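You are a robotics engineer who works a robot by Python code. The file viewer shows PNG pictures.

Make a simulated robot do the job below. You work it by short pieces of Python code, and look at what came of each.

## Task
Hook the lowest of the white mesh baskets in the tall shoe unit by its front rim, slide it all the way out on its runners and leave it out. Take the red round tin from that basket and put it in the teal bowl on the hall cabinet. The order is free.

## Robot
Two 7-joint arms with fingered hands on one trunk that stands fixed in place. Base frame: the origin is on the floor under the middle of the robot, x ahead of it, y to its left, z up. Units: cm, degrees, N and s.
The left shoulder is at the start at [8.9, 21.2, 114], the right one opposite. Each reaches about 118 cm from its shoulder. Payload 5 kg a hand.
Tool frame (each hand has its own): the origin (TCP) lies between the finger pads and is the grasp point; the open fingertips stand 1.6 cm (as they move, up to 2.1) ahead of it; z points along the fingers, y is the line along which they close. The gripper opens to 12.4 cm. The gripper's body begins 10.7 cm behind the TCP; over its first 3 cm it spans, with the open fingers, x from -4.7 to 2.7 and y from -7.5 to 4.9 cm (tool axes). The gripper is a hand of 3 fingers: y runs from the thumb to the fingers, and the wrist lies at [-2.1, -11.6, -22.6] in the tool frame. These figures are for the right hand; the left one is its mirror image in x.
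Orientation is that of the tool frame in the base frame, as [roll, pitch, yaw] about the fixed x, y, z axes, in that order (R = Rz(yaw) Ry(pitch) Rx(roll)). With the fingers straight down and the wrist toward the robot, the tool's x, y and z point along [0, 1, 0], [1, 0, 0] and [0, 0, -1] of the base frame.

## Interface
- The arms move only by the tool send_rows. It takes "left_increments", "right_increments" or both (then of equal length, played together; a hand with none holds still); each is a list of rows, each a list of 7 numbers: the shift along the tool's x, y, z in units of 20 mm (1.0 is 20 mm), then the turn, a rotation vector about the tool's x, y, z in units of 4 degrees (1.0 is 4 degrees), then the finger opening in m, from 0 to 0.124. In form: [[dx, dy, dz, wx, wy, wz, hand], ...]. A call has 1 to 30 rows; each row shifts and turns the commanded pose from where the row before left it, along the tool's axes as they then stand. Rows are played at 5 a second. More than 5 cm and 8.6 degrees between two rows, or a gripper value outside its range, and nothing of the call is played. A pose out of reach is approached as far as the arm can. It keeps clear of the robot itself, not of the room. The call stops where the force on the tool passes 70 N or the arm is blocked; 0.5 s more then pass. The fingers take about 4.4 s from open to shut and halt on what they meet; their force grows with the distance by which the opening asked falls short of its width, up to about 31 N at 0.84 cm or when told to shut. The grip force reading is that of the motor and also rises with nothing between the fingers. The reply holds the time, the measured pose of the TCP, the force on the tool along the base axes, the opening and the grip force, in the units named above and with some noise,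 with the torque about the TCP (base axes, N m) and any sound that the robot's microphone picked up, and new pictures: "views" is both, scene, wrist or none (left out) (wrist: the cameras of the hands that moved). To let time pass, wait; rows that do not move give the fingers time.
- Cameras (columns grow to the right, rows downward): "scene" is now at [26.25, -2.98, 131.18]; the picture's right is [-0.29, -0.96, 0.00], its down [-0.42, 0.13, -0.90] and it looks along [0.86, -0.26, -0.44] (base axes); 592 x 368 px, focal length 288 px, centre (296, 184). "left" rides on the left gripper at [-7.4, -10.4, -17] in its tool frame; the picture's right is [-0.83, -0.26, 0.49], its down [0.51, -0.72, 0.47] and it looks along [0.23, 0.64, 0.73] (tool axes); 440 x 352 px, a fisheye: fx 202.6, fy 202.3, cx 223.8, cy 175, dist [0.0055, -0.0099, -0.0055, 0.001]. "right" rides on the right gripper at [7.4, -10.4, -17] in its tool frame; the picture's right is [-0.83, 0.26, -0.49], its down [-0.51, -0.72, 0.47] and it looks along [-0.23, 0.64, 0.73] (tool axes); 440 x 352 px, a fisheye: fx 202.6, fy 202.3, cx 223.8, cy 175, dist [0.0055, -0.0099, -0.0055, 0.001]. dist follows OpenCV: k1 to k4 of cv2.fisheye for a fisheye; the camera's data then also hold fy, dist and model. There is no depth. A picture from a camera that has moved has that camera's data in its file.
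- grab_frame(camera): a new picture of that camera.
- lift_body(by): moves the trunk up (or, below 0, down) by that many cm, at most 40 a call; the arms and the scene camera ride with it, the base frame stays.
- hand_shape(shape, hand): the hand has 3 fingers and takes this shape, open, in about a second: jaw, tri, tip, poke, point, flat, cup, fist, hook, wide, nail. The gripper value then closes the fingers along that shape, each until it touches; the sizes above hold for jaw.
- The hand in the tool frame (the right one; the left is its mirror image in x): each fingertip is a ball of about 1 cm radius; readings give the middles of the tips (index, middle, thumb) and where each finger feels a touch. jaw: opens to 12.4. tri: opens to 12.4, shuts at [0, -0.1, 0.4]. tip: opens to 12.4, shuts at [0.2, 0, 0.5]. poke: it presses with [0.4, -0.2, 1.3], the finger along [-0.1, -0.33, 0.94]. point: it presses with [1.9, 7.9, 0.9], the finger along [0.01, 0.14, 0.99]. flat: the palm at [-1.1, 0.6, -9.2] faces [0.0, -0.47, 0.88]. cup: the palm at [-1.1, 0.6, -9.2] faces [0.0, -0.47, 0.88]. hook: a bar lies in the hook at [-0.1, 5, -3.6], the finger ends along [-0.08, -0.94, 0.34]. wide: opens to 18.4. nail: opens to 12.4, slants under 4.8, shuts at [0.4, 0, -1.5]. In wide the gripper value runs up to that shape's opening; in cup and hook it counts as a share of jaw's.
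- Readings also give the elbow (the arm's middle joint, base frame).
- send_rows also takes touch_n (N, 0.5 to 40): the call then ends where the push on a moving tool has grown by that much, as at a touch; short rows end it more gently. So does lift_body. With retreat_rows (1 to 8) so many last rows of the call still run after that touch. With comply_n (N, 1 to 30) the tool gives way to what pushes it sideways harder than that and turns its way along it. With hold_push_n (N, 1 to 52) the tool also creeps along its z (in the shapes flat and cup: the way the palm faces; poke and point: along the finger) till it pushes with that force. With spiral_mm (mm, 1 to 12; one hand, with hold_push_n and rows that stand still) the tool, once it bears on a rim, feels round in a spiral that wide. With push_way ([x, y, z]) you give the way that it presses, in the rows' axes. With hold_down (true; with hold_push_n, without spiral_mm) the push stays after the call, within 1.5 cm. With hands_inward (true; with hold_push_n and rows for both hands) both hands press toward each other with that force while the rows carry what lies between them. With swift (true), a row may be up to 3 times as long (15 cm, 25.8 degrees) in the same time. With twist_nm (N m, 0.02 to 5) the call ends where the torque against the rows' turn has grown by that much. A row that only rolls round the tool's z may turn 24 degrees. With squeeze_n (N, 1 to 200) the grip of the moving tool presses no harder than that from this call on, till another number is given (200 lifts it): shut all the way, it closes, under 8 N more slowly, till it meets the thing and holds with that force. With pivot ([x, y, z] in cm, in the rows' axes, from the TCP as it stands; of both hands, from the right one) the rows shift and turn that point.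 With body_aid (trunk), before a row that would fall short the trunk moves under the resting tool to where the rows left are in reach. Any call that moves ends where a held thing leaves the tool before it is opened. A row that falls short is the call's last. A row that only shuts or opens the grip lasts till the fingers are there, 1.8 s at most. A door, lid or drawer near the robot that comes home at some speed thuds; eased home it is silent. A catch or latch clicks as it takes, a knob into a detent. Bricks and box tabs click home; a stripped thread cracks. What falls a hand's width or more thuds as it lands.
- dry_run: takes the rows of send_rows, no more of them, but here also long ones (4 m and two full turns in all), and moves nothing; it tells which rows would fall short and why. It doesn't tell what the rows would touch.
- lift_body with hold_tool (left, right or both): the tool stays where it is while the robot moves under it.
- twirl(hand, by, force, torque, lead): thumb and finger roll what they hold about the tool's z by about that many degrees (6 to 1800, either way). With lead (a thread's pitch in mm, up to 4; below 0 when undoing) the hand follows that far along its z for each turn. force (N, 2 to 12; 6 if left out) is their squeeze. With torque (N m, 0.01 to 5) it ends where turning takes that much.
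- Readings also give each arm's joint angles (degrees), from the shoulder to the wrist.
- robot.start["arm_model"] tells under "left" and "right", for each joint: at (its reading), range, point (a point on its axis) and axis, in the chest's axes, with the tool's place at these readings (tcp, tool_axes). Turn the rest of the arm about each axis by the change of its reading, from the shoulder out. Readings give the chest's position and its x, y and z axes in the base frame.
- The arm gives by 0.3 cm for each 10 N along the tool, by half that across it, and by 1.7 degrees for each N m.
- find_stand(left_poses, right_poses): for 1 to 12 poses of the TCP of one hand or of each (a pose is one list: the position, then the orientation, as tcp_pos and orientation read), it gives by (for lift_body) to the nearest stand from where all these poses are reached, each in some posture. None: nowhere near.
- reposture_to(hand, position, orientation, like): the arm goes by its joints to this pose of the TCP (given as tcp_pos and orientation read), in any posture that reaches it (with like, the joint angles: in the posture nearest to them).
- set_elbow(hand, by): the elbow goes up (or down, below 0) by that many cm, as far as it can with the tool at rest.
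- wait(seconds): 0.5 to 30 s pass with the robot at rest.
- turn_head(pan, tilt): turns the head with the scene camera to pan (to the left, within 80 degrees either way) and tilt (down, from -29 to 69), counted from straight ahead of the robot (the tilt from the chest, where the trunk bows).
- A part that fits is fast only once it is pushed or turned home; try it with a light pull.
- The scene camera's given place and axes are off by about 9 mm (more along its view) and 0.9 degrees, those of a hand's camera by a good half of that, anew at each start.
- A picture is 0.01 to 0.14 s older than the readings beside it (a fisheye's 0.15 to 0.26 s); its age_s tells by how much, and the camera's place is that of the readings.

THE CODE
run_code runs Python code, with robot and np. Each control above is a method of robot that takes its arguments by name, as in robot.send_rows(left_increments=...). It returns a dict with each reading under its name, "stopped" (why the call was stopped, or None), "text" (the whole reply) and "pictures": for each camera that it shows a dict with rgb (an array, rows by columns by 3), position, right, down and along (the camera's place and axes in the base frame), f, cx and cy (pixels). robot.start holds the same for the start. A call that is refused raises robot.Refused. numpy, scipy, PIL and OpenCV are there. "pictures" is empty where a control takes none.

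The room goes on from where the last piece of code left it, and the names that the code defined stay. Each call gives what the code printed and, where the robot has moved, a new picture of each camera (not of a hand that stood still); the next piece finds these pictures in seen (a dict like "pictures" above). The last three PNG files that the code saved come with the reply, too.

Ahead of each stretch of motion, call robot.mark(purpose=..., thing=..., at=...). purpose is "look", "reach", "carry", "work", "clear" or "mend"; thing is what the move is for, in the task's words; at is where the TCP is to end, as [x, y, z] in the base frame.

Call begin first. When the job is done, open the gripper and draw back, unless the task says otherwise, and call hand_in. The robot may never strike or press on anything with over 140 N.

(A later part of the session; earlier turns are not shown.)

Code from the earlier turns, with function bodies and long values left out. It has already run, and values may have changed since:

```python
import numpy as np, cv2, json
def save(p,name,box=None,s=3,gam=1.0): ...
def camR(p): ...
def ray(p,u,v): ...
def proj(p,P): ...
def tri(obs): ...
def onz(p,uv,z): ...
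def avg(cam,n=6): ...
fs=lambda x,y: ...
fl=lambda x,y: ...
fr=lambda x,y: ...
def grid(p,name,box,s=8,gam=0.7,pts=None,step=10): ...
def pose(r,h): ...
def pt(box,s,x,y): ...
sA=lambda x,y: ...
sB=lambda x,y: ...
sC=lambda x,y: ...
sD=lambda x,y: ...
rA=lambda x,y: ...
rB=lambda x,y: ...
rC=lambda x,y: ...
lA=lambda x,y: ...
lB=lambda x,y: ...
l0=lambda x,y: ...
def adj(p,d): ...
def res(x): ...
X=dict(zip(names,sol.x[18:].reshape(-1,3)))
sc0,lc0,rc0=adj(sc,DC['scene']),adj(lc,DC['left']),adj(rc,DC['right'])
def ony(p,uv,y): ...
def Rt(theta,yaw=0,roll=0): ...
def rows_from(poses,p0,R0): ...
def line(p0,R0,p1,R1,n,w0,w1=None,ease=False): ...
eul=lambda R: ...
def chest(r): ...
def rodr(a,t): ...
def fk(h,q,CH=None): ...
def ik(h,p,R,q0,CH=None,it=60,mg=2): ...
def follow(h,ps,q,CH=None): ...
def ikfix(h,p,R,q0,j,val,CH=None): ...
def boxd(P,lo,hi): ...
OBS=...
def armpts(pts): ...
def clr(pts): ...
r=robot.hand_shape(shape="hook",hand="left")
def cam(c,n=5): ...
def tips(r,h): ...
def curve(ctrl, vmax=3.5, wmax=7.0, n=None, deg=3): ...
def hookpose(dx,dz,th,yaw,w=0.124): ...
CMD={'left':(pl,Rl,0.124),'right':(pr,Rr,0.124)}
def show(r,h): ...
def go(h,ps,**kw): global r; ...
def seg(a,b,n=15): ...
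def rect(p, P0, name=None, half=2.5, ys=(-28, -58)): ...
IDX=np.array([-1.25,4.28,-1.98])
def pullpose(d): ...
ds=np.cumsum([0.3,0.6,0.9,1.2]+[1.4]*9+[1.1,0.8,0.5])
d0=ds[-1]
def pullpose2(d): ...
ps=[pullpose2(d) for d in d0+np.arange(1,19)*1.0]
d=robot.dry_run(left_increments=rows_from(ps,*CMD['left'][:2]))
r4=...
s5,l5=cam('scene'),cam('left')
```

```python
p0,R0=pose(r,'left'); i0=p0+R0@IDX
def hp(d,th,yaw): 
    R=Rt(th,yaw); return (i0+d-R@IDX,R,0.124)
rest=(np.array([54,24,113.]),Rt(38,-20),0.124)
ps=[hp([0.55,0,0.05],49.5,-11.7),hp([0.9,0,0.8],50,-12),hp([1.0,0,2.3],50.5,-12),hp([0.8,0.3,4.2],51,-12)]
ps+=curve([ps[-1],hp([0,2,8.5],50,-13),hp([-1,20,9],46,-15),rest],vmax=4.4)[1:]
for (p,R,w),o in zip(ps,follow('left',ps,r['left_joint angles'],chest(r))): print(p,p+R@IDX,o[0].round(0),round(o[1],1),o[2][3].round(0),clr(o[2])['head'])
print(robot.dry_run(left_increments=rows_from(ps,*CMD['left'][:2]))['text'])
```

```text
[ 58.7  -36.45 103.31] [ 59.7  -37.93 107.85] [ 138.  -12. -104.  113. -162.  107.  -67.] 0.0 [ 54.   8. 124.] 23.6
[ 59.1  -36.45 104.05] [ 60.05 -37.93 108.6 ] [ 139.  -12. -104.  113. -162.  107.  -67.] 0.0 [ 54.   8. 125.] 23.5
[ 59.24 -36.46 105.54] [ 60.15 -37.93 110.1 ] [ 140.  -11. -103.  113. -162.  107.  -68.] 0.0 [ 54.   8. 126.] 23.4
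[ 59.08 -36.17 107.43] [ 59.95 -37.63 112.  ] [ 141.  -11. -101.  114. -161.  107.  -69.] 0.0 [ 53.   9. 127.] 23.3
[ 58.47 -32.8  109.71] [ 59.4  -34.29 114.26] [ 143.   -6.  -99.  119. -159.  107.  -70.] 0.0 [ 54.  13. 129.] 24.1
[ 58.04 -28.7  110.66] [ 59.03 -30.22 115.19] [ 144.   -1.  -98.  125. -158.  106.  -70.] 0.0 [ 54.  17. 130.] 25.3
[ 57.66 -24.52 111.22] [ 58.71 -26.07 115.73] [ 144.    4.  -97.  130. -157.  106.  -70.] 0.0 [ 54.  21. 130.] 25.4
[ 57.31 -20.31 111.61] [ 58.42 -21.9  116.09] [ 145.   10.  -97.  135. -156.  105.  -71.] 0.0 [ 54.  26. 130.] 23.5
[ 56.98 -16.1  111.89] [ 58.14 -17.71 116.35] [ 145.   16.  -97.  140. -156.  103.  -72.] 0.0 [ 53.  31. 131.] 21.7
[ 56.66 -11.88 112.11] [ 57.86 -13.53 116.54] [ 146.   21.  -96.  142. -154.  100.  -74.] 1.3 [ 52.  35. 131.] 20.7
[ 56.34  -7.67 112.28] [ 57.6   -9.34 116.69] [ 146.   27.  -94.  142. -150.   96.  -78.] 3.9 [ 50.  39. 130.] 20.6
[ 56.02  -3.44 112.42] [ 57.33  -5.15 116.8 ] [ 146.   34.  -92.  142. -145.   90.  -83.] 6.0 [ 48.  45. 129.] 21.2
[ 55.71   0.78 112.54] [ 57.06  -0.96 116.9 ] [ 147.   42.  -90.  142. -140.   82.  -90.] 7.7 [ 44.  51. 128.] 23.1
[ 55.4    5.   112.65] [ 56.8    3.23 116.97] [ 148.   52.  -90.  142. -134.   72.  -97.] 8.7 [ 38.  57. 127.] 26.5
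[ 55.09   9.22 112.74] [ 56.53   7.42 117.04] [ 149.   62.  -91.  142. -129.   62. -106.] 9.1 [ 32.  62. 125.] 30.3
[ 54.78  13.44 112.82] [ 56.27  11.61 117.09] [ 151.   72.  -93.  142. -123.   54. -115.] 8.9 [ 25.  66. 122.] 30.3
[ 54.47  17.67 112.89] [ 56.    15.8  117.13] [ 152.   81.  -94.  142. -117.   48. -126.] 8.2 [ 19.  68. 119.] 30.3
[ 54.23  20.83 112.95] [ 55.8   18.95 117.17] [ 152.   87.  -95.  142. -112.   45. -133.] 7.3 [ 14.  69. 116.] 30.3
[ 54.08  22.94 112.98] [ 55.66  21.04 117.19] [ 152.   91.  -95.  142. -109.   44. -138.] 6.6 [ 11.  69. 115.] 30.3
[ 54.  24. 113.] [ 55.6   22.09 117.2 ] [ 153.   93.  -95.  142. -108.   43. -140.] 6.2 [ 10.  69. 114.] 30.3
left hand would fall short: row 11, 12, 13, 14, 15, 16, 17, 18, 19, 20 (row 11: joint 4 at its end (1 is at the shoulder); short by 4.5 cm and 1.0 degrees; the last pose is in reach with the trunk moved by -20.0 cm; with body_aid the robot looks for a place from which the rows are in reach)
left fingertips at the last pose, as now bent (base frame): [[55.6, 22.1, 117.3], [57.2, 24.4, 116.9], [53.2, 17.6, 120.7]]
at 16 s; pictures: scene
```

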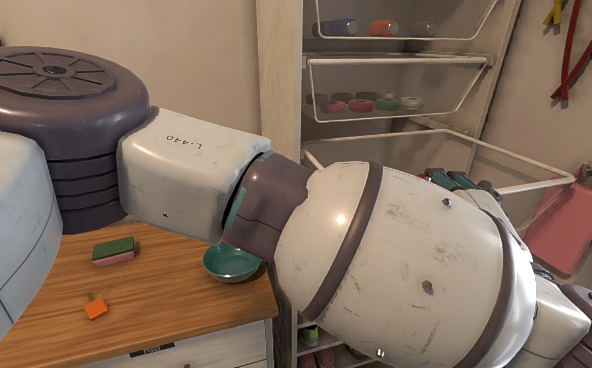

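```python
rest=(np.array([64,25,111.]),Rt(22,-25),0.124)
ps=[hp([0.55,0,0.05],49.5,-11.7),hp([0.9,0,0.8],50,-12),hp([1.0,0,2.3],50,-12),hp([1.0,0.3,4.2],49,-12)]
ps+=curve([ps[-1],hp([1,2,9],46,-13),hp([6,20,8.5],36,-20),rest],vmax=4.4)[1:]
o=follow('left',ps,r['left_joint angles'],chest(r))
print([round(a[1],1) for a in o],[clr(a[2])['head'] for a in o],[clr(a[2])['basket'] for a in o],o[-1][0],o[-1][2][3],[(p+R@IDX)[2].round(1) for p,R,w in ps])
d=robot.dry_run(left_increments=rows_from(ps,*CMD['left'][:2])); print(d['text'])
if 'every row' in d['text']:
    robot.mark(purpose="clear",thing="lowest white mesh basket",at=list(map(float,rest[0])))
    go('left',ps)
    s6=cam('scene',8); grid(s6,'a.png',(280,100,592,320),4)
```

```text
[np.float64(0.0), np.float64(0.0), np.float64(0.0), np.float64(0.0), np.float64(0.0), np.float64(0.0), np.float64(0.0), np.float64(0.0), np.float64(0.0), np.float64(0.0), np.float64(0.0), np.float64(0.0), np.float64(0.0), np.float64(0.0), np.float64(0.0), np.float64(0.0), np.float64(0.0), np.float64(0.0), np.float64(0.0), np.float64(0.0)] [23.6, 23.5, 23.4, 23.4, 24.7, 26.1, 26.9, 25.8, 25.0, 24.6, 25.2, 26.5, 28.4, 30.3, 30.3, 30.3, 30.3, 30.3, 30.3, 30.3] [11.6, 11.3, 11.2, 11.7, 12.3, 12.6, 13.5, 15.7, 18.8, 22.3, 26.1, 30.1, 34.1, 38.3, 42.4, 46.6, 50.8, 53.9, 56.0, 57.1] [ 149.99   80.9   -97.1   133.3  -106.29   50.06 -142.06] [ 19.16  67.8  118.3 ] [np.float64(107.9), np.float64(108.6), np.float64(110.1), np.float64(112.0), np.float64(114.4), np.float64(115.2), np.float64(115.6), np.float64(115.8), np.float64(115.8), np.float64(115.8), np.float64(115.7), np.float64(115.6), np.float64(115.5), np.float64(115.3), np.float64(115.1), np.float64(114.9), np.float64(114.7), np.float64(114.6), np.float64(114.5), np.float64(114.4)]
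every row is in reach
left fingertips at the last pose, as now bent (base frame): [[66.4, 22.4, 114.7], [68.1, 24.6, 114.1], [64.6, 17.8, 118.1]]
stopped: None t 20.8
  left_tcp_pos [63.95, 24.98, 111.19]
  left_orientation [157.6, -0.2, 64.8]
  left_force [0.2, 0.9, 0.5]
  left_ft_torque [0.0, 0.0, 0.0]
  left_width 3.97
  left_gripper_force 0.1
  left_shape hook
  left_fingertips [[-1.25, 4.17, -2.09], [1.57, 4.55, -1.22], [-6.13, 5.88, -5.05]]
  left_joint angles [149.4, 80.9, -96.6, 133.2, -106.4, 49.7, -142.4]
  left_elbow [19.12, 67.74, 118.32]
  left joints allow a turn about the tool's z of [10.0, -330.0]
  trunk travel left (down, up) [-32.9, 23.4]
  chest position [7.34, 0.03, 114.88]
  tips [[66.18, 22.54, 114.71], [68.0, 24.8, 114.06], [64.51, 17.92, 118.08]]
at 21 s; pictures: scene, left, a.png
```

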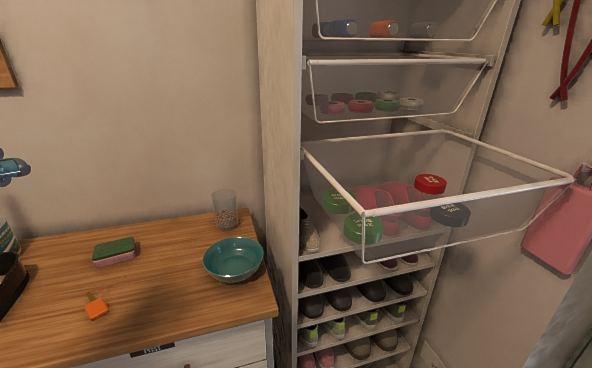

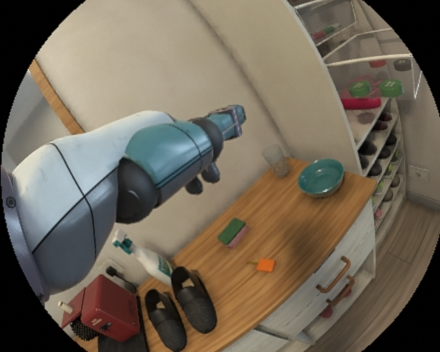

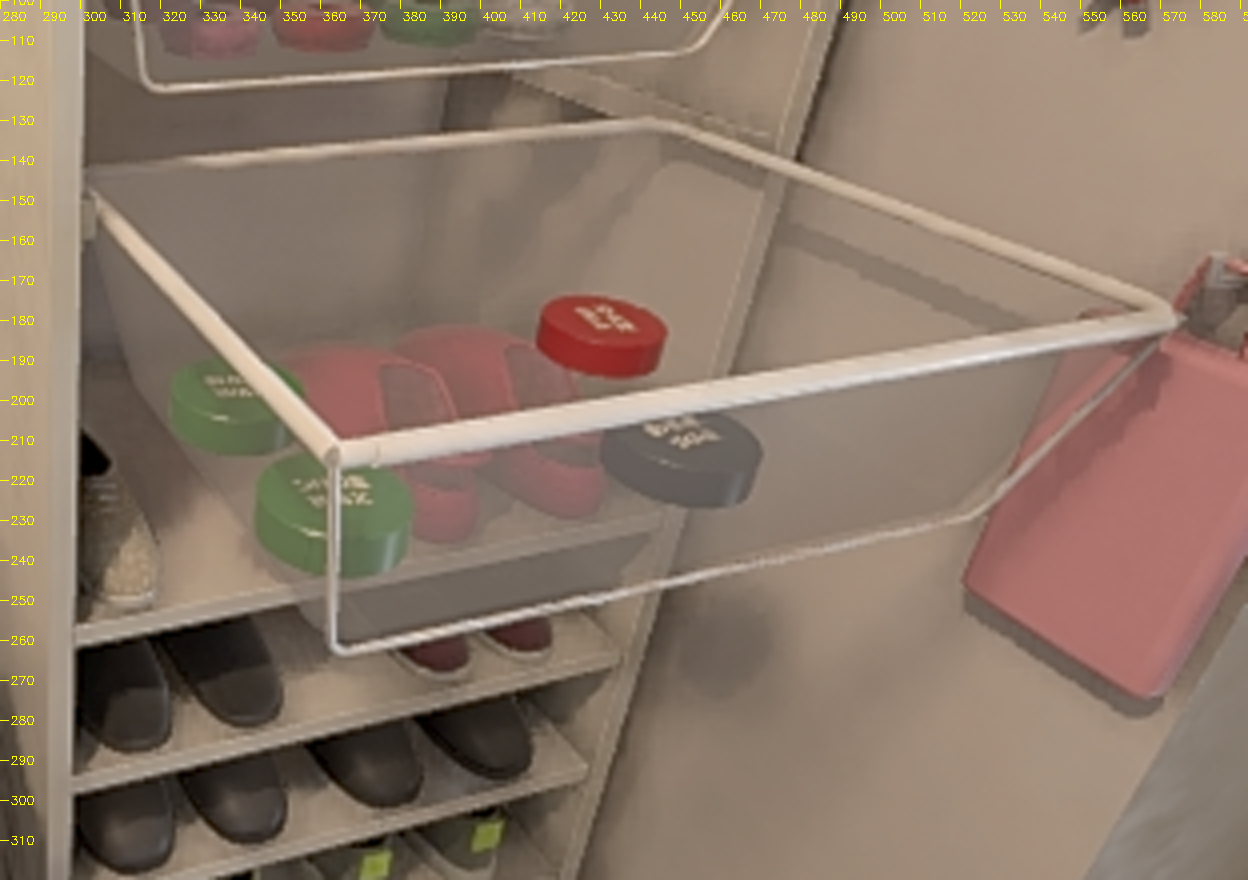

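```python
f6=lambda x,y:pt((280,100),4,x,y)
print('rim FL',onz(s6,f6(337,455),109.05),'FR',onz(s6,f6(1168,316),109.05),'BR',onz(s6,f6(662,123),109.05))
print('bot FL',onz(s6,f6(338,650),97.1),'FR',onz(s6,f6(975,514),97.1))
for z in (99.3,99.7,100.1): print(z,'red',onz(s6,f6(602,322),z),'black',onz(s6,f6(683,443),z))
def circ(c,rad,n=24): return [np.array(c)+rad*np.array([np.cos(a),np.sin(a),0]) for a in np.linspace(0,2*np.pi,n,endpoint=False)]
c=onz(s6,f6(602,322),99.7)
grid(s6,'a.png',(400,160,480,235),12,pts=circ(c,3.65)+circ(c-[0,0,2.6],3.65))
l6=cam('left'); grid(l6,'b.png',(270,30,430,220),6,pts=circ(c,3.65,10)+circ(X['bowl'],7.5))
CH=chest(r); qR=np.array(r['right_joint angles'])
for dz,dx in [(0,0),(10,-2),(15,-5)]:
  C2=(CH[0]+[dx,0,dz],CH[1])
  for q2 in (40,55,70):
    R=Rt(0,-45); t=np.array([81,-56,98.7]); a=np.array([68,-48,117.]); b=np.array([85.9,-5.3,81.5])
    q,e,pts=ikfix('right',a,Rt(10,-40),[160,q2,-100,100,-100,70,-100],1,q2,C2)
    W=[(a,Rt(10,-40)),(t,R),(np.array([70,-46,116.]),R),(np.array([70,-10,116.]),Rt(0,-30)),(b+[0,0,12],Rt(0,-25)),(b,Rt(0,-25))]
    o=follow('right',sum([line(*W[i],*W[i+1],8,0.1) for i in range(5)],[]),q,C2)
    print('dz',dz,'q',q.round(0),round(e,1),pts[3].round(0),clr(pts))
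    for i in (7,23,39): print('     ',o[i][0].round(0),round(o[i][1],1),o[i][2][3].round(0),clr(o[i][2]))
```

```text
rim FL [ 57.66 -23.   109.05] FR [ 57.94 -65.1  109.05] BR [ 90.22 -65.96 109.05]
bot FL [ 60.34 -26.04  97.1 ] FR [ 60.4  -62.35  97.1 ]
99.3 red [ 80.96 -55.9   99.3 ] black [ 67.38 -49.84  99.3 ]
99.7 red [ 80.27 -55.23  99.7 ] black [ 66.87 -49.25  99.7 ]
100.1 red [ 79.59 -54.57 100.1 ] black [ 66.36 -48.67 100.1 ]
dz 0 q [ 170.   40. -132.   91. -101.   97.  -99.] 18.3 [ 37. -50. 140.] {'basket': 23.0, 'unit': 4.9, 'wall': 21.3, 'cab': 56.7, 'head': 30.2}
      [ 153.   66. -120.   93. -114.   75. -106.] 0.0 [ 29. -64. 123.] {'basket': 7.2, 'unit': 7.4, 'wall': 8.3, 'cab': 54.3, 'head': 30.3}
      [ 163.   36. -105.  112.  -95.   94.  -80.] 0.0 [ 41. -47. 139.] {'basket': 28.3, 'unit': 22.6, 'wall': 22.6, 'cab': 56.1, 'head': 30.1}
      [ 135.   24. -118.   93. -119.   71.  -76.] 0.0 [ 54. -38. 121.] {'basket': 3.4, 'unit': 13.3, 'wall': 29.9, 'cab': 21.0, 'head': 30.0}
dz 0 q [ 170.   55. -120.  104. -109.  100. -100.] 10.5 [ 31. -59. 134.] {'basket': 25.1, 'unit': 13.3, 'wall': 17.1, 'cab': 60.1, 'head': 30.3}
      [ 153.   66. -120.   93. -114.   75. -106.] 0.0 [ 29. -64. 123.] {'basket': 7.2, 'unit': 7.4, 'wall': 8.3, 'cab': 54.3, 'head': 30.3}
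      [ 162.   36. -105.  112.  -95.   94.  -80.] 0.0 [ 41. -47. 139.] {'basket': 28.3, 'unit': 22.6, 'wall': 22.6, 'cab': 56.1, 'head': 30.1}
      [ 135.   24. -118.   93. -119.   71.  -76.] 0.0 [ 54. -38. 121.] {'basket': 3.4, 'unit': 13.3, 'wall': 29.9, 'cab': 21.0, 'head': 30.0}
dz 0 q [ 170.   70. -114.  114. -114.   96. -104.] 2.1 [ 23. -65. 127.] {'basket': 24.4, 'unit': 21.1, 'wall': 16.7, 'cab': 62.8, 'head': 30.3}
      [ 153.   66. -120.   93. -114.   75. -106.] 0.0 [ 29. -64. 123.] {'basket': 7.2, 'unit': 7.4, 'wall': 8.3, 'cab': 54.3, 'head': 30.3}
      [ 163.   36. -105.  112.  -95.   94.  -80.] 0.0 [ 41. -47. 139.] {'basket': 28.3, 'unit': 22.6, 'wall': 22.6, 'cab': 56.1, 'head': 30.1}
      [ 135.   24. -118.   93. -119.   71.  -76.] 0.0 [ 54. -38. 121.] {'basket': 3.4, 'unit': 13.3, 'wall': 30.0, 'cab': 21.0, 'head': 30.0}
dz 10 q [ 170.   40. -146.  103. -108.   83.  -82.] 15.2 [ 35. -50. 149.] {'basket': 18.8, 'unit': 9.9, 'wall': 21.8, 'cab': 53.1, 'head': 26.0}
      [ 150.   62. -130.   90. -116.   63.  -99.] 0.0 [ 30. -62. 133.] {'basket': 7.2, 'unit': 7.4, 'wall': 8.9, 'cab': 54.3, 'head': 26.0}
      [ 160.   35. -115.  114. -100.   85.  -74.] 0.0 [ 41. -46. 147.] {'basket': 28.3, 'unit': 22.6, 'wall': 23.7, 'cab': 56.1, 'head': 26.0}
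      [ 130.   19. -125.   85. -122.   63.  -72.] 0.0 [ 53. -34. 127.] {'basket': 6.8, 'unit': 14.0, 'wall': 33.7, 'cab': 21.0, 'head': 25.4}
dz 10 q [ 170.   55. -134.  109. -115.   88.  -89.] 9.1 [ 29. -59. 143.] {'basket': 22.8, 'unit': 15.0, 'wall': 17.7, 'cab': 58.4, 'head': 26.0}
      [ 150.   62. -130.   90. -116.   63.  -99.] 0.0 [ 30. -62. 133.] {'basket': 7.2, 'unit': 7.4, 'wall': 8.9, 'cab': 54.3, 'head': 26.0}
      [ 160.   35. -115.  114. -100.   85.  -74.] 0.0 [ 41. -46. 147.] {'basket': 28.3, 'unit': 22.6, 'wall': 23.7, 'cab': 56.1, 'head': 26.0}
      [ 130.   19. -125.   85. -122.   63.  -72.] 0.0 [ 53. -34. 127.] {'basket': 6.8, 'unit': 14.0, 'wall': 33.7, 'cab': 21.0, 'head': 25.4}
dz 10 q [ 170.   70. -127.  117. -120.   87.  -96.] 2.0 [ 22. -65. 136.] {'basket': 23.9, 'unit': 21.2, 'wall': 17.2, 'cab': 62.5, 'head': 26.0}
      [ 150.   62. -130.   90. -116.   63.  -99.] 0.0 [ 30. -62. 133.] {'basket': 7.2, 'unit': 7.4, 'wall': 8.9, 'cab': 54.3, 'head': 26.0}
      [ 160.   35. -115.  114. -100.   85.  -74.] 0.0 [ 41. -46. 147.] {'basket': 28.3, 'unit': 22.6, 'wall': 23.7, 'cab': 56.1, 'head': 26.0}
      [ 130.   19. -125.   85. -122.   63.  -72.] 0.0 [ 53. -34. 127.] {'basket': 6.9, 'unit': 14.0, 'wall': 33.8, 'cab': 21.0, 'head': 25.4}
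dz 15 q [ 170.   40. -147.  103. -108.   79.  -81.] 12.5 [ 32. -50. 154.] {'basket': 23.0, 'unit': 12.9, 'wall': 23.0, 'cab': 57.1, 'head': 26.3}
      [ 147.   56. -135.   84. -114.   56.  -96.] 0.0 [ 31. -59. 138.] {'basket': 7.2, 'unit': 7.4, 'wall': 10.3, 'cab': 54.3, 'head': 26.3}
      [ 159.   32. -121.  112. -103.   79.  -73.] 0.0 [ 40. -44. 152.] {'basket': 28.3, 'unit': 22.6, 'wall': 25.9, 'cab': 56.1, 'head': 26.2}
      [ 127.   15. -129.   76. -121.   57.  -73.] 0.0 [ 51. -30. 129.] {'basket': 8.6, 'unit': 15.1, 'wall': 37.0, 'cab': 21.0, 'head': 24.5}
dz 15 q [ 170.   55. -142.  110. -118.   78.  -85.] 6.4 [ 26. -59. 148.] {'basket': 22.5, 'unit': 17.4, 'wall': 18.4, 'cab': 59.2, 'head': 26.3}
      [ 147.   56. -136.   84. -114.   56.  -96.] 0.0 [ 31. -59. 138.] {'basket': 7.2, 'unit': 7.4, 'wall': 10.3, 'cab': 54.3, 'head': 26.3}
      [ 159.   32. -122.  112. -102.   79.  -72.] 0.0 [ 40. -44. 152.] {'basket': 28.3, 'unit': 22.6, 'wall': 26.1, 'cab': 56.1, 'head': 26.2}
      [ 127.   14. -129.   76. -121.   57.  -73.] 0.0 [ 51. -30. 129.] {'basket': 8.8, 'unit': 15.1, 'wall': 37.2, 'cab': 21.0, 'head': 24.5}
dz 15 q [ 170.   70. -134.  116. -124.   79.  -93.] 0.0 [ 19. -65. 141.] {'basket': 23.8, 'unit': 23.0, 'wall': 18.2, 'cab': 63.3, 'head': 26.3}
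      [ 147.   56. -135.   84. -114.   56.  -96.] 0.0 [ 31. -59. 138.] {'basket': 7.2, 'unit': 7.4, 'wall': 10.3, 'cab': 54.3, 'head': 26.3}
      [ 159.   32. -121.  112. -103.   79.  -73.] 0.0 [ 40. -44. 152.] {'basket': 28.3, 'unit': 22.6, 'wall': 26.0, 'cab': 56.1, 'head': 26.2}
      [ 127.   15. -129.   76. -121.   57.  -73.] 0.0 [ 51. -30. 129.] {'basket': 8.7, 'unit': 15.1, 'wall': 37.1, 'cab': 21.0, 'head': 24.5}
at 21 s; pictures: a.png, b.png
```

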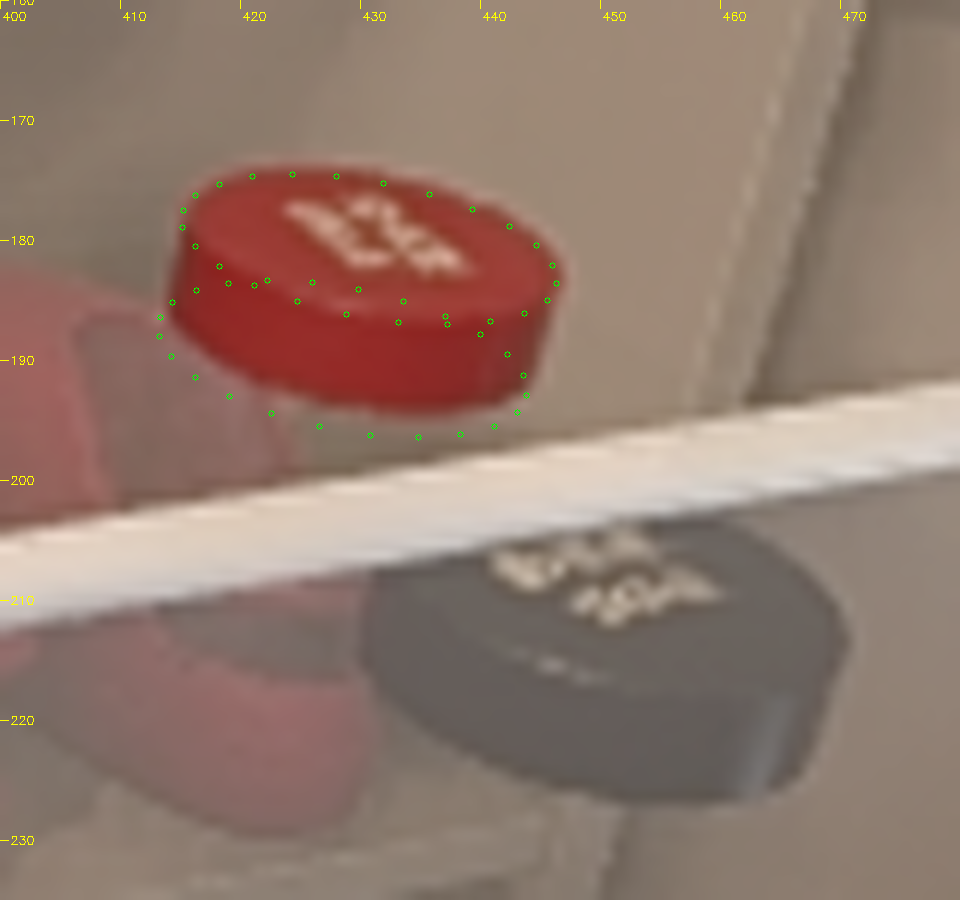

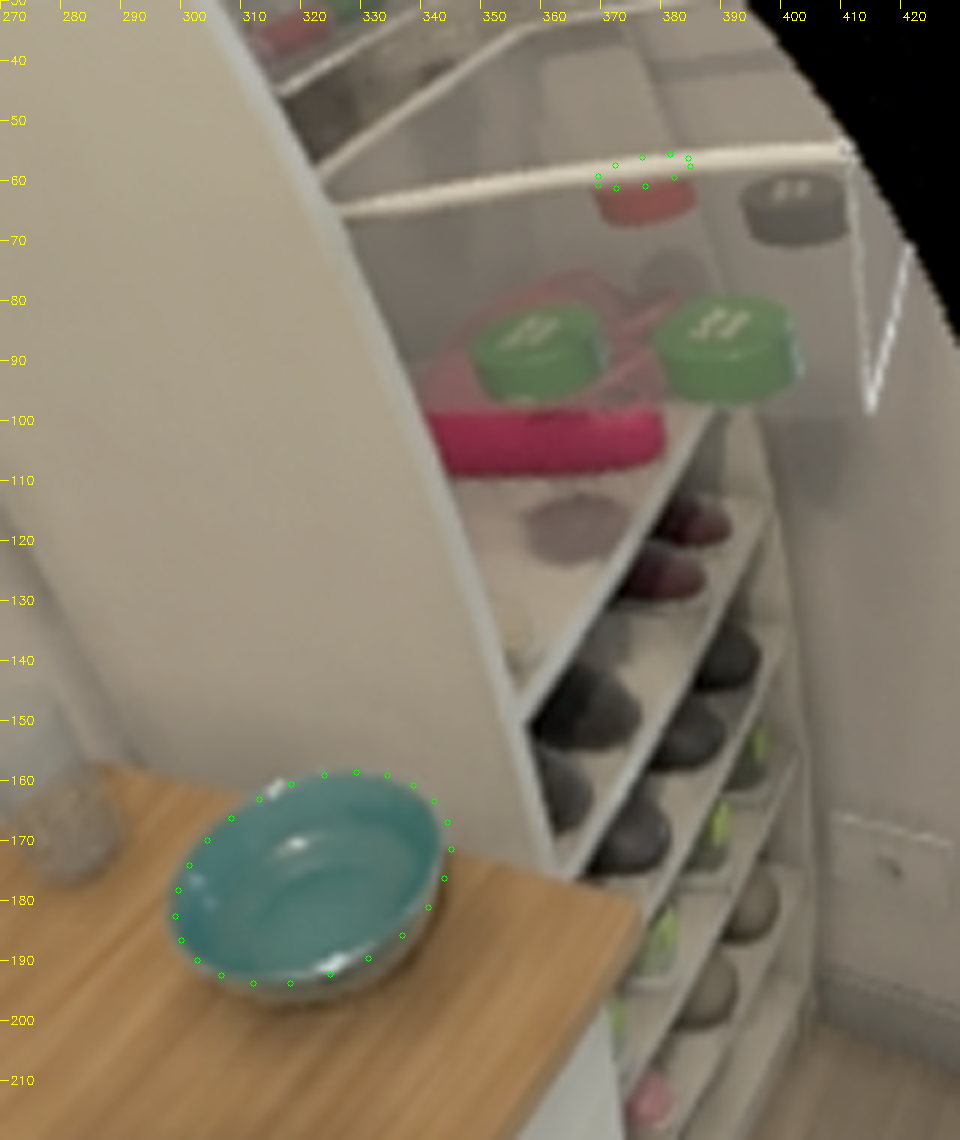

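```python
robot.mark(purpose="reach",thing="red round tin",at=[81,-56,98.8])
r=robot.lift_body(by=20); print(r['text'])
for h in CMD: CMD[h]=(*pose(r,h),0.124)
CH=chest(r); qR=np.array(r['right_joint angles']); print(fk('right',qR,CH)[:3])
```

```text
time: 24.2
left_tcp_pos: [63.99, 24.89, 131.16]
left_orientation: [157.6, -0.4, 64.6]
left_force: [-0.2, 0.1, 0.6]
left_ft_torque: [0.01, 0.0, 0.02]
left_width: 3.97
left_gripper_force: 0.0
left_shape: hook
left_fingertips: [[-1.25, 4.17, -2.09], [1.57, 4.55, -1.22], [-6.13, 5.88, -5.05]]
left_joint angles: [89.9, 73.2, -54.6, 126.1, -109.4, 57.0, -148.6]
left_elbow: [19.66, 65.99, 132.45]
right_tcp_pos: [30.01, -41.11, 148.04]
right_orientation: [-180.0, -0.2, 89.9]
right_force: [-0.6, 0.6, 0.2]
right_ft_torque: [0.01, 0.01, 0.02]
right_width: 12.35
right_gripper_force: 0.1
right_shape: jaw
right_fingertips: [[1.0, 7.13, 0.34], [-1.62, 7.17, 0.54], [-0.02, -7.1, 0.17]]
right_joint angles: [86.6, 95.7, -8.1, 130.9, -68.0, 106.8, -137.8]
right_elbow: [0.05, -68.81, 139.18]
trunk travel left (down, up): [-52.9, 3.4]
chest position: [1.29, -0.07, 135.09]
chest axes: [[0.9676, 0.0001, -0.2527], [-0.0001, 1.0, 0.0002], [0.2527, -0.0001, 0.9676]]
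head pan, tilt: [-16.7, 26.0]
(array([ 30.04, -41.16, 148.  ]), array([[ 0.,  1., -0.],
       [ 1., -0.,  0.],
       [ 0., -0., -1.]]), array([[  3.23, -12.87, 134.58],
       [  3.23, -21.24, 134.58],
       [  1.87, -35.52, 135.02],
       [  0.29, -68.9 , 139.27],
       [  6.63, -62.57, 150.77],
       [ 18.48, -43.33, 170.55],
       [ 21.78, -43.33, 166.16]]))
at 24 s; pictures: scene, right, left
```

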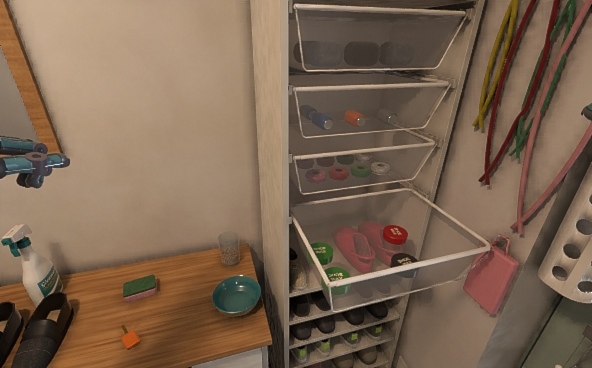

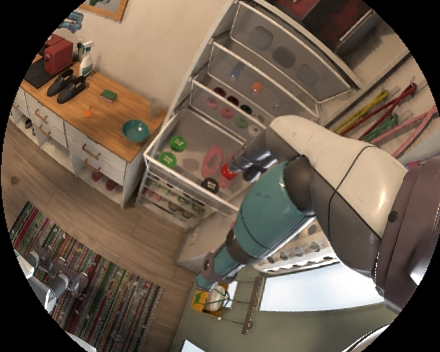

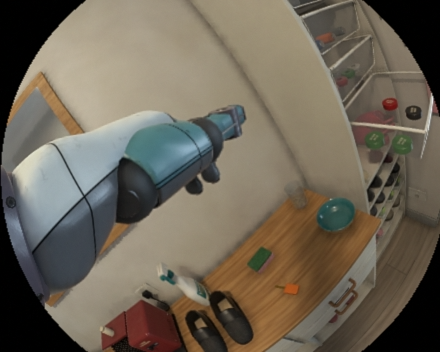

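```python
s7,l7,r7=cam('scene',8),cam('left',8),cam('right',8)
TIN=np.array([81,-56,99.3]); BOWL=X['bowl'].copy()
grid(s7,'a.png',(340,0,592,340),3,pts=circ(TIN,3.7,10),step=20)
grid(r7,'b.png',(190,60,440,290),4,pts=circ(TIN,3.7,10))
grid(l7,'c.png',(300,60,440,250),6,pts=circ(TIN,3.7,10)+circ(BOWL,7.5))
def clr(pts):
    A=armpts(pts); Fo=np.linspace(pts[3],pts[3]+0.8*(pts[5]-pts[3]),15)
    d={k:round(float(boxd(Fo,*b).min()),1) for k,b in OBS.items() if k!='cab'}; d['head']=round(float(np.linalg.norm(A-[8,0,156],axis=1).min()),1); return d
R=Rt(0,-45); t=np.array([81,-56,98.7]); a=np.array([70,-49,115.]); b=np.array([85.9,-5.3,81.5]); Ra=Rt(10,-42)
W=[(a,Ra),(t,R),(np.array([72,-46,115.]),R),(np.array([70,-10,115.]),Rt(0,-40)),(b+[0,0,12],Rt(0,-35)),(b,Rt(0,-35))]
tail=sum([line(*W[i],*W[i+1],8,0.1) for i in range(5)],[])
o=follow('right',line(*CMD['right'][:2],a,Ra,16,0.1)+tail,qR,CH)
print('rows')
for i in (3,7,11,15,23,31,39,55): print('     ',o[i][0].round(0),round(o[i][1],1),o[i][2][3].round(0),clr(o[i][2]))
for q2 in (45,50,55,60):
    q,e,pts=ikfix('right',a,Ra,[150,q2,-130,100,-110,70,-90],1,q2,CH)
    o=follow('right',tail,q,CH)
    print('q',q.round(0),round(e,1),pts[3].round(0),clr(pts))
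    for i in (7,15,23,39): print('     ',o[i][0].round(0),round(o[i][1],1),o[i][2][3].round(0),clr(o[i][2]))
```

```text
rows
      [  83.   99.  -24.  135.  -86.   93. -132.] 0.0 [ -1. -69. 140.] {'basket': 56.3, 'unit': 59.3, 'wall': 34.4, 'head': 30.5}
      [  74.   91.  -31.  133. -108.   91. -121.] 0.0 [  6. -69. 137.] {'basket': 45.4, 'unit': 50.4, 'wall': 28.0, 'head': 30.5}
      [  69.   79.  -38.  125. -128.   94. -113.] 0.0 [ 14. -68. 130.] {'basket': 33.8, 'unit': 40.8, 'wall': 22.5, 'head': 30.5}
      [  68.   67.  -44.  112. -145.   94. -108.] 0.0 [ 22. -64. 124.] {'basket': 22.8, 'unit': 30.9, 'wall': 18.5, 'head': 30.5}
      [  67.   55.  -48.   81. -145.   78. -116.] 0.0 [ 28. -59. 118.] {'basket': 10.2, 'unit': 18.3, 'wall': 13.2, 'head': 30.5}
      [  72.   60.  -44.  105. -139.  101. -109.] 0.0 [ 27. -61. 123.] {'basket': 21.7, 'unit': 25.8, 'wall': 17.5, 'head': 30.5}
      [  97.   34.  -77.  109. -130.  113.  -76.] 0.0 [ 45. -45. 130.] {'basket': 21.4, 'unit': 25.3, 'wall': 23.1, 'head': 30.5}
      [  81.   17.  -89.   67. -147.   77.  -84.] 0.0 [ 46. -32. 116.] {'basket': 2.3, 'unit': 17.3, 'wall': 36.0, 'head': 30.5}
q [ 145.   45. -147.  103. -116.   74.  -77.] 8.7 [ 32. -54. 155.] {'basket': 29.6, 'unit': 22.5, 'wall': 21.4, 'head': 30.5}
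      [ 126.   51. -142.   81. -113.   49.  -90.] 0.0 [ 34. -57. 143.] {'basket': 15.9, 'unit': 17.2, 'wall': 13.4, 'head': 30.5}
      [ 147.   57. -142.  105. -112.   69.  -86.] 0.0 [ 26. -60. 151.] {'basket': 30.5, 'unit': 26.0, 'wall': 18.3, 'head': 30.5}
      [ 138.   26. -128.  109. -102.   77.  -60.] 0.0 [ 41. -40. 157.] {'basket': 33.5, 'unit': 26.2, 'wall': 29.2, 'head': 30.1}
      [ 104.    8. -134.   67. -115.   57.  -66.] 0.0 [ 51. -25. 131.] {'basket': 12.2, 'unit': 17.5, 'wall': 42.1, 'head': 30.5}
q [ 147.   50. -147.  106. -119.   72.  -78.] 6.1 [ 29. -57. 154.] {'basket': 29.5, 'unit': 24.8, 'wall': 20.5, 'head': 30.5}
      [ 126.   51. -142.   81. -113.   49.  -90.] 0.0 [ 34. -57. 143.] {'basket': 15.9, 'unit': 17.2, 'wall': 13.4, 'head': 30.5}
      [ 147.   57. -142.  105. -112.   69.  -86.] 0.0 [ 26. -60. 151.] {'basket': 30.5, 'unit': 26.0, 'wall': 18.3, 'head': 30.5}
      [ 138.   26. -128.  109. -102.   77.  -60.] 0.0 [ 41. -40. 157.] {'basket': 33.5, 'unit': 26.2, 'wall': 29.2, 'head': 30.1}
      [ 104.    8. -134.   67. -115.   57.  -66.] 0.0 [ 51. -25. 131.] {'basket': 12.2, 'unit': 17.5, 'wall': 42.1, 'head': 30.5}
q [ 148.   55. -147.  109. -122.   71.  -80.] 3.6 [ 26. -59. 152.] {'basket': 29.1, 'unit': 27.2, 'wall': 19.7, 'head': 30.5}
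      [ 126.   51. -142.   81. -113.   49.  -90.] 0.0 [ 34. -57. 143.] {'basket': 15.9, 'unit': 17.2, 'wall': 13.4, 'head': 30.5}
      [ 147.   57. -142.  105. -112.   69.  -86.] 0.0 [ 26. -60. 151.] {'basket': 30.5, 'unit': 26.0, 'wall': 18.3, 'head': 30.5}
      [ 138.   26. -128.  109. -102.   77.  -60.] 0.0 [ 41. -40. 157.] {'basket': 33.5, 'unit': 26.2, 'wall': 29.2, 'head': 30.1}
      [ 104.    8. -134.   67. -115.   57.  -66.] 0.0 [ 51. -25. 131.] {'basket': 12.2, 'unit': 17.5, 'wall': 42.1, 'head': 30.5}
q [ 150.   60. -147.  111. -125.   69.  -81.] 1.3 [ 23. -62. 151.] {'basket': 28.7, 'unit': 29.6, 'wall': 19.2, 'head': 30.5}
      [ 126.   51. -142.   81. -113.   49.  -90.] 0.0 [ 34. -57. 143.] {'basket': 15.9, 'unit': 17.2, 'wall': 13.4, 'head': 30.5}
      [ 147.   57. -142.  105. -112.   69.  -86.] 0.0 [ 26. -60. 151.] {'basket': 30.5, 'unit': 26.0, 'wall': 18.3, 'head': 30.5}
      [ 138.   26. -128.  109. -102.   77.  -60.] 0.0 [ 41. -40. 157.] {'basket': 33.5, 'unit': 26.2, 'wall': 29.2, 'head': 30.1}
      [ 104.    8. -134.   67. -115.   57.  -66.] 0.0 [ 51. -25. 131.] {'basket': 12.2, 'unit': 17.5, 'wall': 42.1, 'head': 30.5}
at 24 s; pictures: a.png, b.png, c.png
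```

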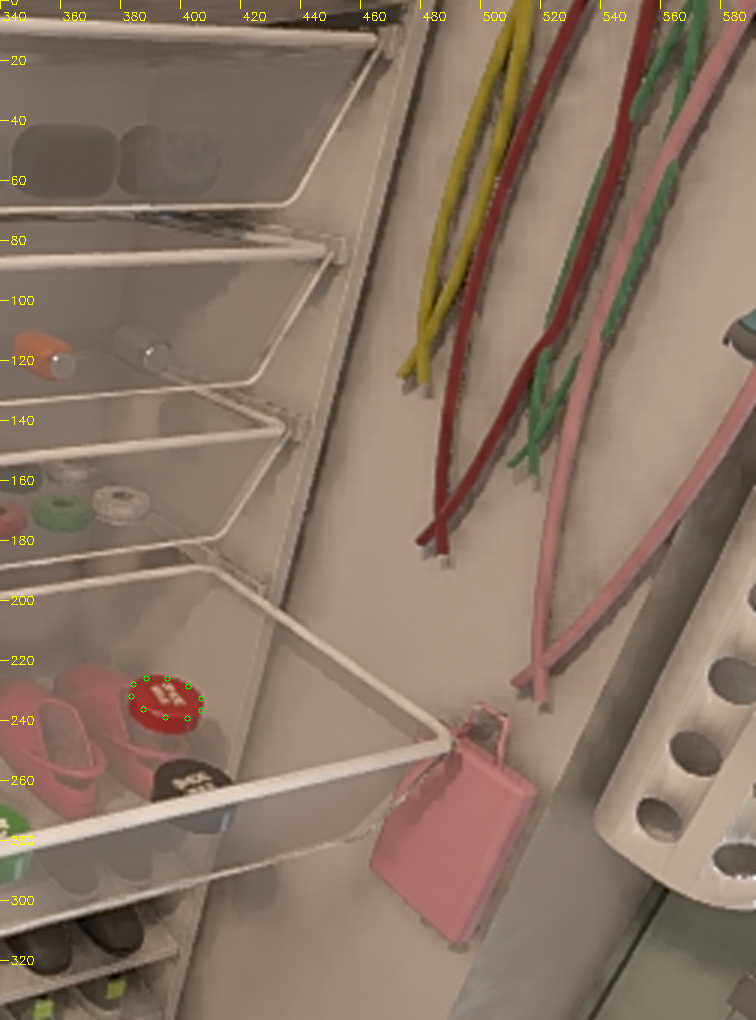

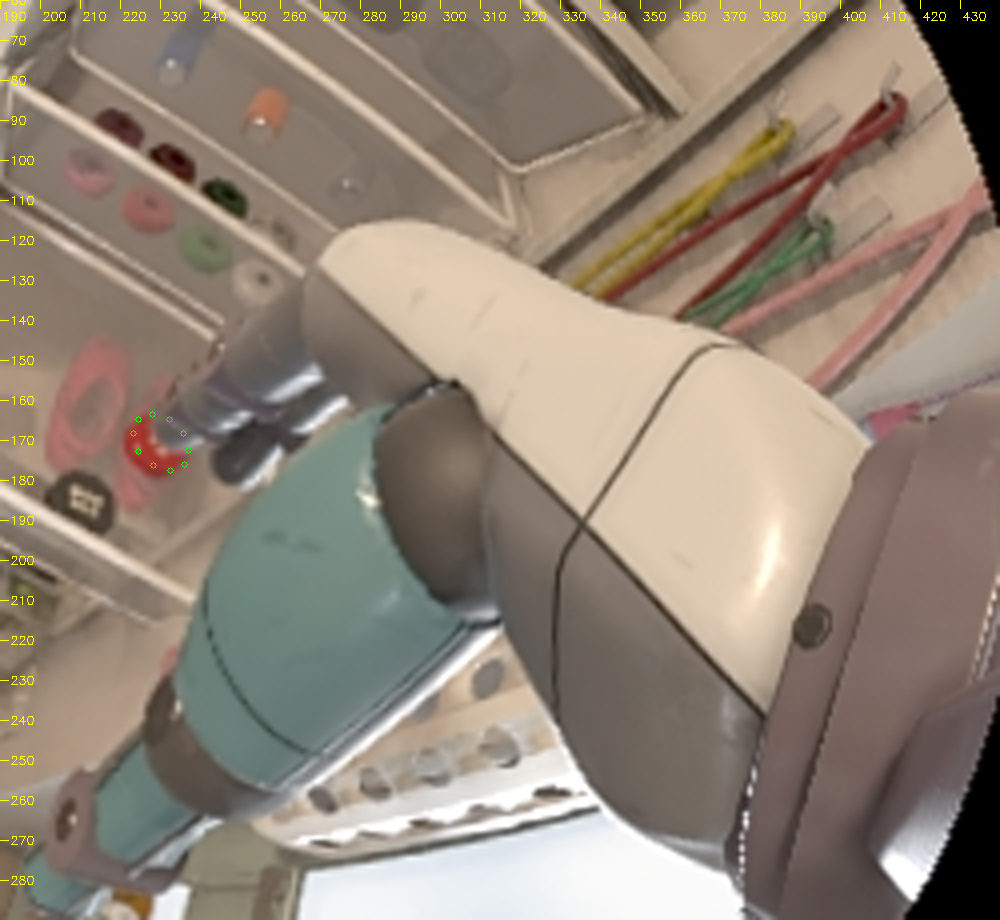

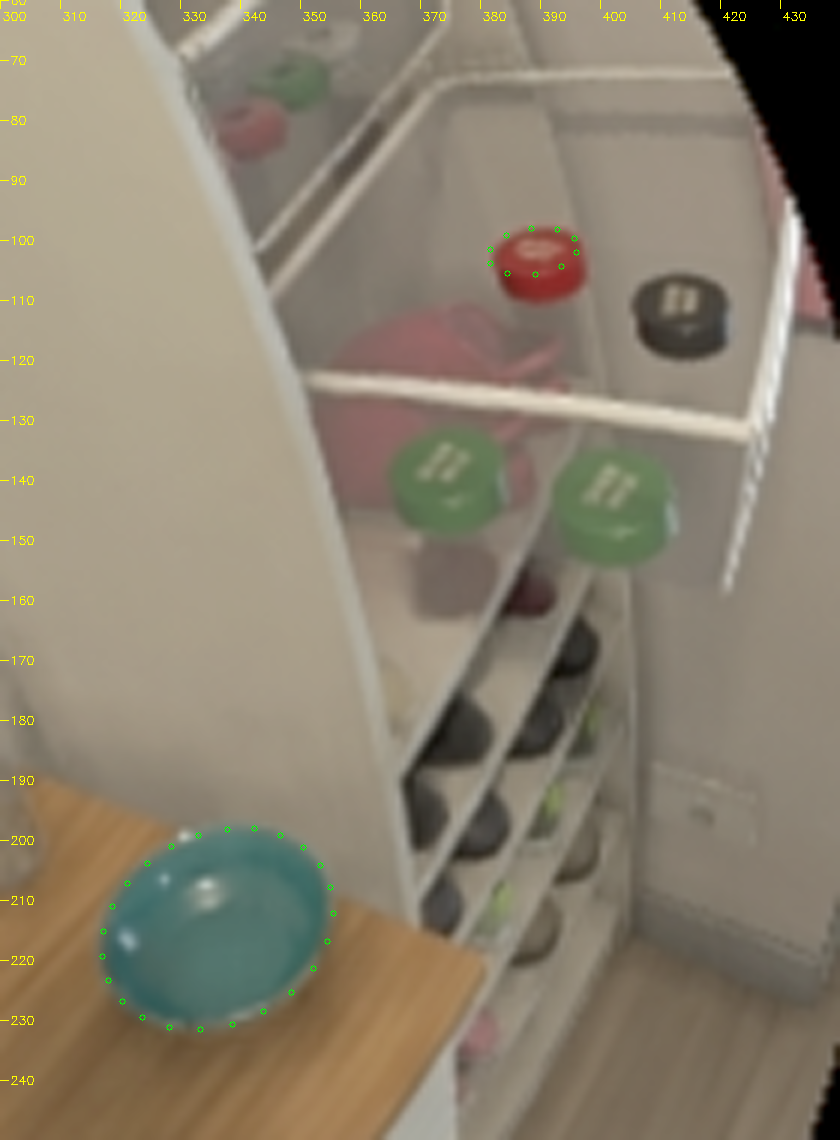

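```python
print('holder corner',tri([(s7,np.array([539,275.])),(rc0,np.array(rB(868,745))),(r7,np.array([251,265.5]))]))
print('holder near bottom',tri([(s7,np.array([590,303.])),(rc0,np.array(rB(935,795))),(r7,np.array([262,276.]))]))
print('leash ends',tri([(s7,np.array([340+443/3,552/3])),(sc0,np.array(sD(1127,202)))]))
print('tin',tri([(s7,np.array([340+166/3,697/3])),(s6,np.array(f6(602,321))),(l7,np.array([300+540/6,60+250/6]))]))
OBS['holder']=([35,-90,108],[52,-70,160])
for a,Ra,q2 in [(np.array([68,-47,118.]),Rt(14,-42),64),(np.array([70,-48,116.]),Rt(14,-42),62)]:
    q,e,pts=ikfix('right',a,Ra,[150,q2,-130,100,-110,70,-90],2,-138,CH); print(q,e,pts[3])
    for s in np.linspace(0,1,9):
        t_,Q,pts=fk('right',qR+(q-qR)*s,CH); print('  ',t_.round(0),Q[:,2],pts[3].round(0),pts[5].round(0),clr(pts))
```

```text
holder corner (array([ 50.71, -78.35,  99.32]), array([  5.69,  12.37,   2.41,  -9.37,   5.99, -14.79]))
holder near bottom (array([ 45.02, -87.64,  97.21]), array([ 3.35, -0.14, -8.68, -1.71,  5.96, -5.23]))
leash ends (array([ 67.1 , -69.8 , 121.22]), array([ 0.26,  0.24, -0.2 , -0.18]))
tin (array([ 80.31, -55.31,  99.8 ]), array([-0.2 ,  0.45,  0.24, -0.17, -0.41, -0.13]))
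[ 147.55   67.01 -138.    118.22 -132.01   77.82  -82.22] 3.869914099079131e-14 [ 20.36 -64.35 146.85]
Traceback (most recent call last):
  File "code24", line 9, in <module>
    t_,Q,pts=fk('right',qR+(q-qR)*s,CH); print('  ',t_.round(0),Q[:,2],pts[3].round(0),pts[5].round(0),clr(pts))
    ^^^^^^^^
ValueError: too many values to unpack (expected 3)
at 24 s; pictures: none, as the robot has not moved
```

```python
def onx(p,uv,x):
    o,d=ray(p,*uv); return o+d*(x-o[0])/d[0]
print('wall corner',ony(s7,(340+500/3,920/3),-70.3),ony(s7,(340+660/3,550/3),-70.3))
for x in (53,48,43):
    print(x,onx(s7,(539,275),x),onx(s7,(591,165),x),'|',onx(rc0,rB(868,745),x),onx(rc0,rB(935,795),x),'|',onx(r7,(251,265.5),x),onx(r7,(335,252),x),onx(r7,(339,262),x))
print('hole',tri([(s7,np.array([340+660/3,820/3])),(rc0,np.array(rB(907,747)))]),tri([(s7,np.array([340+660/3,820/3])),(rc0,np.array(rB(907,747))),(r7,np.array([190+323/4,60+800/4]))]))
print('hole2',tri([(s7,np.array([340+737/3,860/3])),(rc0,np.array(rB(907,747))),(r7,np.array([190+323/4,60+800/4]))]))
for a,Ra in [(np.array([68,-47,118.]),Rt(14,-42)),(np.array([70,-48,116.]),Rt(14,-42))]:
    q,e,pts=ikfix('right',a,Ra,[150,64,-130,100,-110,70,-90],2,-138,CH); print(q,e,pts[3])
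    for s in np.linspace(0,1,9):
        t_,Q,pts,_=fk('right',qR+(q-qR)*s,CH); print('  ',t_.round(0),Q[:,2],pts[3].round(0),pts[5].round(0),clr(pts))
```

```text
wall corner [ 52.18 -70.3   93.52] [ 52.92 -70.3  128.12]
53 [ 53.   -78.57 101.21] [ 53.   -77.4  131.34] | [ 53.   -87.44  89.14] [  53.   -108.99   83.94] | [ 53.   -93.93  73.64] [  53.   -102.11  121.4 ] [  53.   -113.84  116.26]
48 [ 48.   -67.87 108.67] [ 48.   -66.87 134.5 ] | [ 48.   -79.4   97.57] [ 48.   -97.71  93.15] | [ 48.   -84.91  87.38] [ 48.   -91.87 127.99] [  48.   -101.85  123.61]
43 [ 43.   -57.17 116.13] [ 43.   -56.34 137.66] | [ 43.   -71.36 106.  ] [ 43.   -86.44 102.36] | [ 43.   -75.9  101.13] [ 43.   -81.63 134.58] [ 43.   -89.85 130.97]
hole (array([ 53.09, -88.34,  97.54]), array([ 0.34,  4.47,  4.29, -5.24])) (array([ 52.4 , -87.55,  97.93]), array([ 1.61,  5.82,  3.64, -4.54,  1.02, -5.03]))
hole2 (array([ 45.8 , -81.19, 103.93]), array([-2.05, -1.01,  3.93,  2.74, -3.46,  2.17]))
[ 147.55   67.01 -138.    118.22 -132.01   77.82  -82.22] 3.869914099079131e-14 [ 20.36 -64.35 146.85]
   [ 30. -41. 148.] [-0.  0. -1.] [  0. -69. 139.] [ 18. -43. 171.] {'basket': 59.7, 'unit': 66.2, 'wall': 40.0, 'holder': 28.9, 'head': 30.5}
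   [ 37. -41. 145.] [-0.01  0.11 -0.99] [  4. -69. 138.] [ 25. -44. 168.] {'basket': 55.7, 'unit': 60.1, 'wall': 34.3, 'holder': 24.2, 'head': 30.5}
   [ 43. -41. 142.] [-0.01  0.17 -0.99] [  7. -69. 137.] [ 32. -44. 164.] {'basket': 51.7, 'unit': 54.2, 'wall': 29.6, 'holder': 20.5, 'head': 30.5}
   [ 50. -40. 138.] [ 0.    0.2  -0.98] [ 10. -69. 137.] [ 38. -43. 160.] {'basket': 47.8, 'unit': 48.7, 'wall': 26.3, 'holder': 17.9, 'head': 30.5}
   [ 55. -40. 133.] [ 0.02  0.18 -0.98] [ 13. -68. 138.] [ 43. -41. 156.] {'basket': 44.1, 'unit': 43.8, 'wall': 24.4, 'holder': 16.1, 'head': 30.5}
   [ 60. -39. 129.] [ 0.05  0.14 -0.99] [ 16. -67. 139.] [ 47. -38. 151.] {'basket': 40.5, 'unit': 39.8, 'wall': 23.1, 'holder': 14.8, 'head': 30.5}
   [ 63. -40. 125.] [ 0.09  0.06 -0.99] [ 18. -66. 141.] [ 51. -37. 146.] {'basket': 36.6, 'unit': 36.7, 'wall': 22.3, 'holder': 14.0, 'head': 30.5}
   [ 66. -43. 121.] [ 0.13 -0.04 -0.99] [ 20. -65. 144.] [ 53. -36. 142.] {'basket': 32.9, 'unit': 34.7, 'wall': 21.6, 'holder': 13.6, 'head': 30.5}
   [ 68. -47. 118.] [ 0.18 -0.16 -0.97] [ 20. -64. 147.] [ 54. -37. 137.] {'basket': 29.7, 'unit': 33.6, 'wall': 21.0, 'holder': 13.6, 'head': 30.5}
[ 144.52   65.68 -138.    114.89 -133.24   74.9   -81.6 ] 5.120919380038529e-11 [ 21.74 -63.85 146.56]
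   [ 30. -41. 148.] [-0.  0. -1.] [  0. -69. 139.] [ 18. -43. 171.] {'basket': 59.7, 'unit': 66.2, 'wall': 40.0, 'holder': 28.9, 'head': 30.5}
   [ 37. -41. 145.] [-0.01  0.12 -0.99] [  4. -69. 138.] [ 26. -45. 168.] {'basket': 55.6, 'unit': 59.8, 'wall': 33.9, 'holder': 23.9, 'head': 30.5}
   [ 44. -41. 142.] [-0.01  0.19 -0.98] [  7. -69. 137.] [ 33. -45. 164.] {'basket': 51.4, 'unit': 53.5, 'wall': 28.8, 'holder': 20.0, 'head': 30.5}
   [ 51. -40. 137.] [ 0.    0.22 -0.98] [ 11. -69. 137.] [ 39. -43. 160.] {'basket': 47.2, 'unit': 47.6, 'wall': 25.4, 'holder': 17.3, 'head': 30.5}
   [ 57. -40. 133.] [ 0.02  0.2  -0.98] [ 14. -68. 138.] [ 45. -41. 155.] {'basket': 43.2, 'unit': 42.5, 'wall': 23.4, 'holder': 15.4, 'head': 30.5}
   [ 61. -40. 128.] [ 0.05  0.16 -0.99] [ 17. -67. 139.] [ 49. -39. 150.] {'basket': 39.2, 'unit': 38.3, 'wall': 22.1, 'holder': 14.2, 'head': 30.5}
   [ 65. -41. 123.] [ 0.09  0.07 -0.99] [ 19. -66. 141.] [ 53. -37. 145.] {'basket': 35.1, 'unit': 35.0, 'wall': 21.2, 'holder': 13.3, 'head': 30.5}
   [ 68. -44. 119.] [ 0.13 -0.04 -0.99] [ 21. -65. 144.] [ 55. -37. 140.] {'basket': 31.1, 'unit': 32.8, 'wall': 20.5, 'holder': 12.9, 'head': 30.5}
   [ 70. -48. 116.] [ 0.18 -0.16 -0.97] [ 22. -64. 147.] [ 56. -38. 135.] {'basket': 27.8, 'unit': 31.7, 'wall': 19.8, 'holder': 12.8, 'head': 30.5}
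at 24 s; pictures: none, as the robot has not moved
```

```python
OBS['holder']=([40,-90,98],[53,-74,145]); OBS['wall']=([52,-95,0],[115,-68,240]); OBS['basket']=([57,-65.5,97],[90,-22.3,109.7]); OBS['unit']=([82,-68,0],[115,-19.5,190])
robot.mark(purpose="reach",thing="red round tin",at=[80.5,-55.5,99])
r=robot.reposture_to(hand='right',position=list(map(float,a)),orientation=eul(Ra),like=list(map(float,q))); show(r,'right')
CMD['right']=(a,Ra,0.124)
s8,l8,r8=cam('scene'),cam('left',8),cam('right',8)
TIN=np.array([80.4,-55.4,99.7]); PT=list(tips(r,'right'))+circ(TIN,3.7,10)
grid(r8,'a.png',(0,0,440,352),3,pts=PT,step=20); grid(l8,'b.png',(330,0,440,160),7,pts=PT); grid(s8,'c.png',(320,110,500,300),5,pts=PT)
```

```text
stopped: None t 29.3
  right_tcp_pos [70.0, -48.08, 115.95]
  right_orientation [165.9, -0.1, 47.9]
  right_force [0.3, 0.4, -1.2]
  right_ft_torque [0.01, -0.05, 0.0]
  right_width 12.36
  right_gripper_force 0.1
  right_shape jaw
  right_fingertips [[1.0, 7.13, 0.34], [-1.62, 7.17, 0.54], [-0.02, -7.1, 0.17]]
  right_joint angles [140.5, 67.1, -133.1, 114.7, -134.2, 76.4, -83.0]
  right_elbow [21.27, -64.05, 145.01]
  trunk travel left (down, up) [-52.9, 3.4]
  chest position [1.19, 0.04, 135.22]
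  tips [[75.86, -52.03, 117.36], [74.17, -54.03, 117.17], [64.91, -43.5, 114.06]]
at 29 s; pictures: scene, right, a.png, b.png, c.png
```

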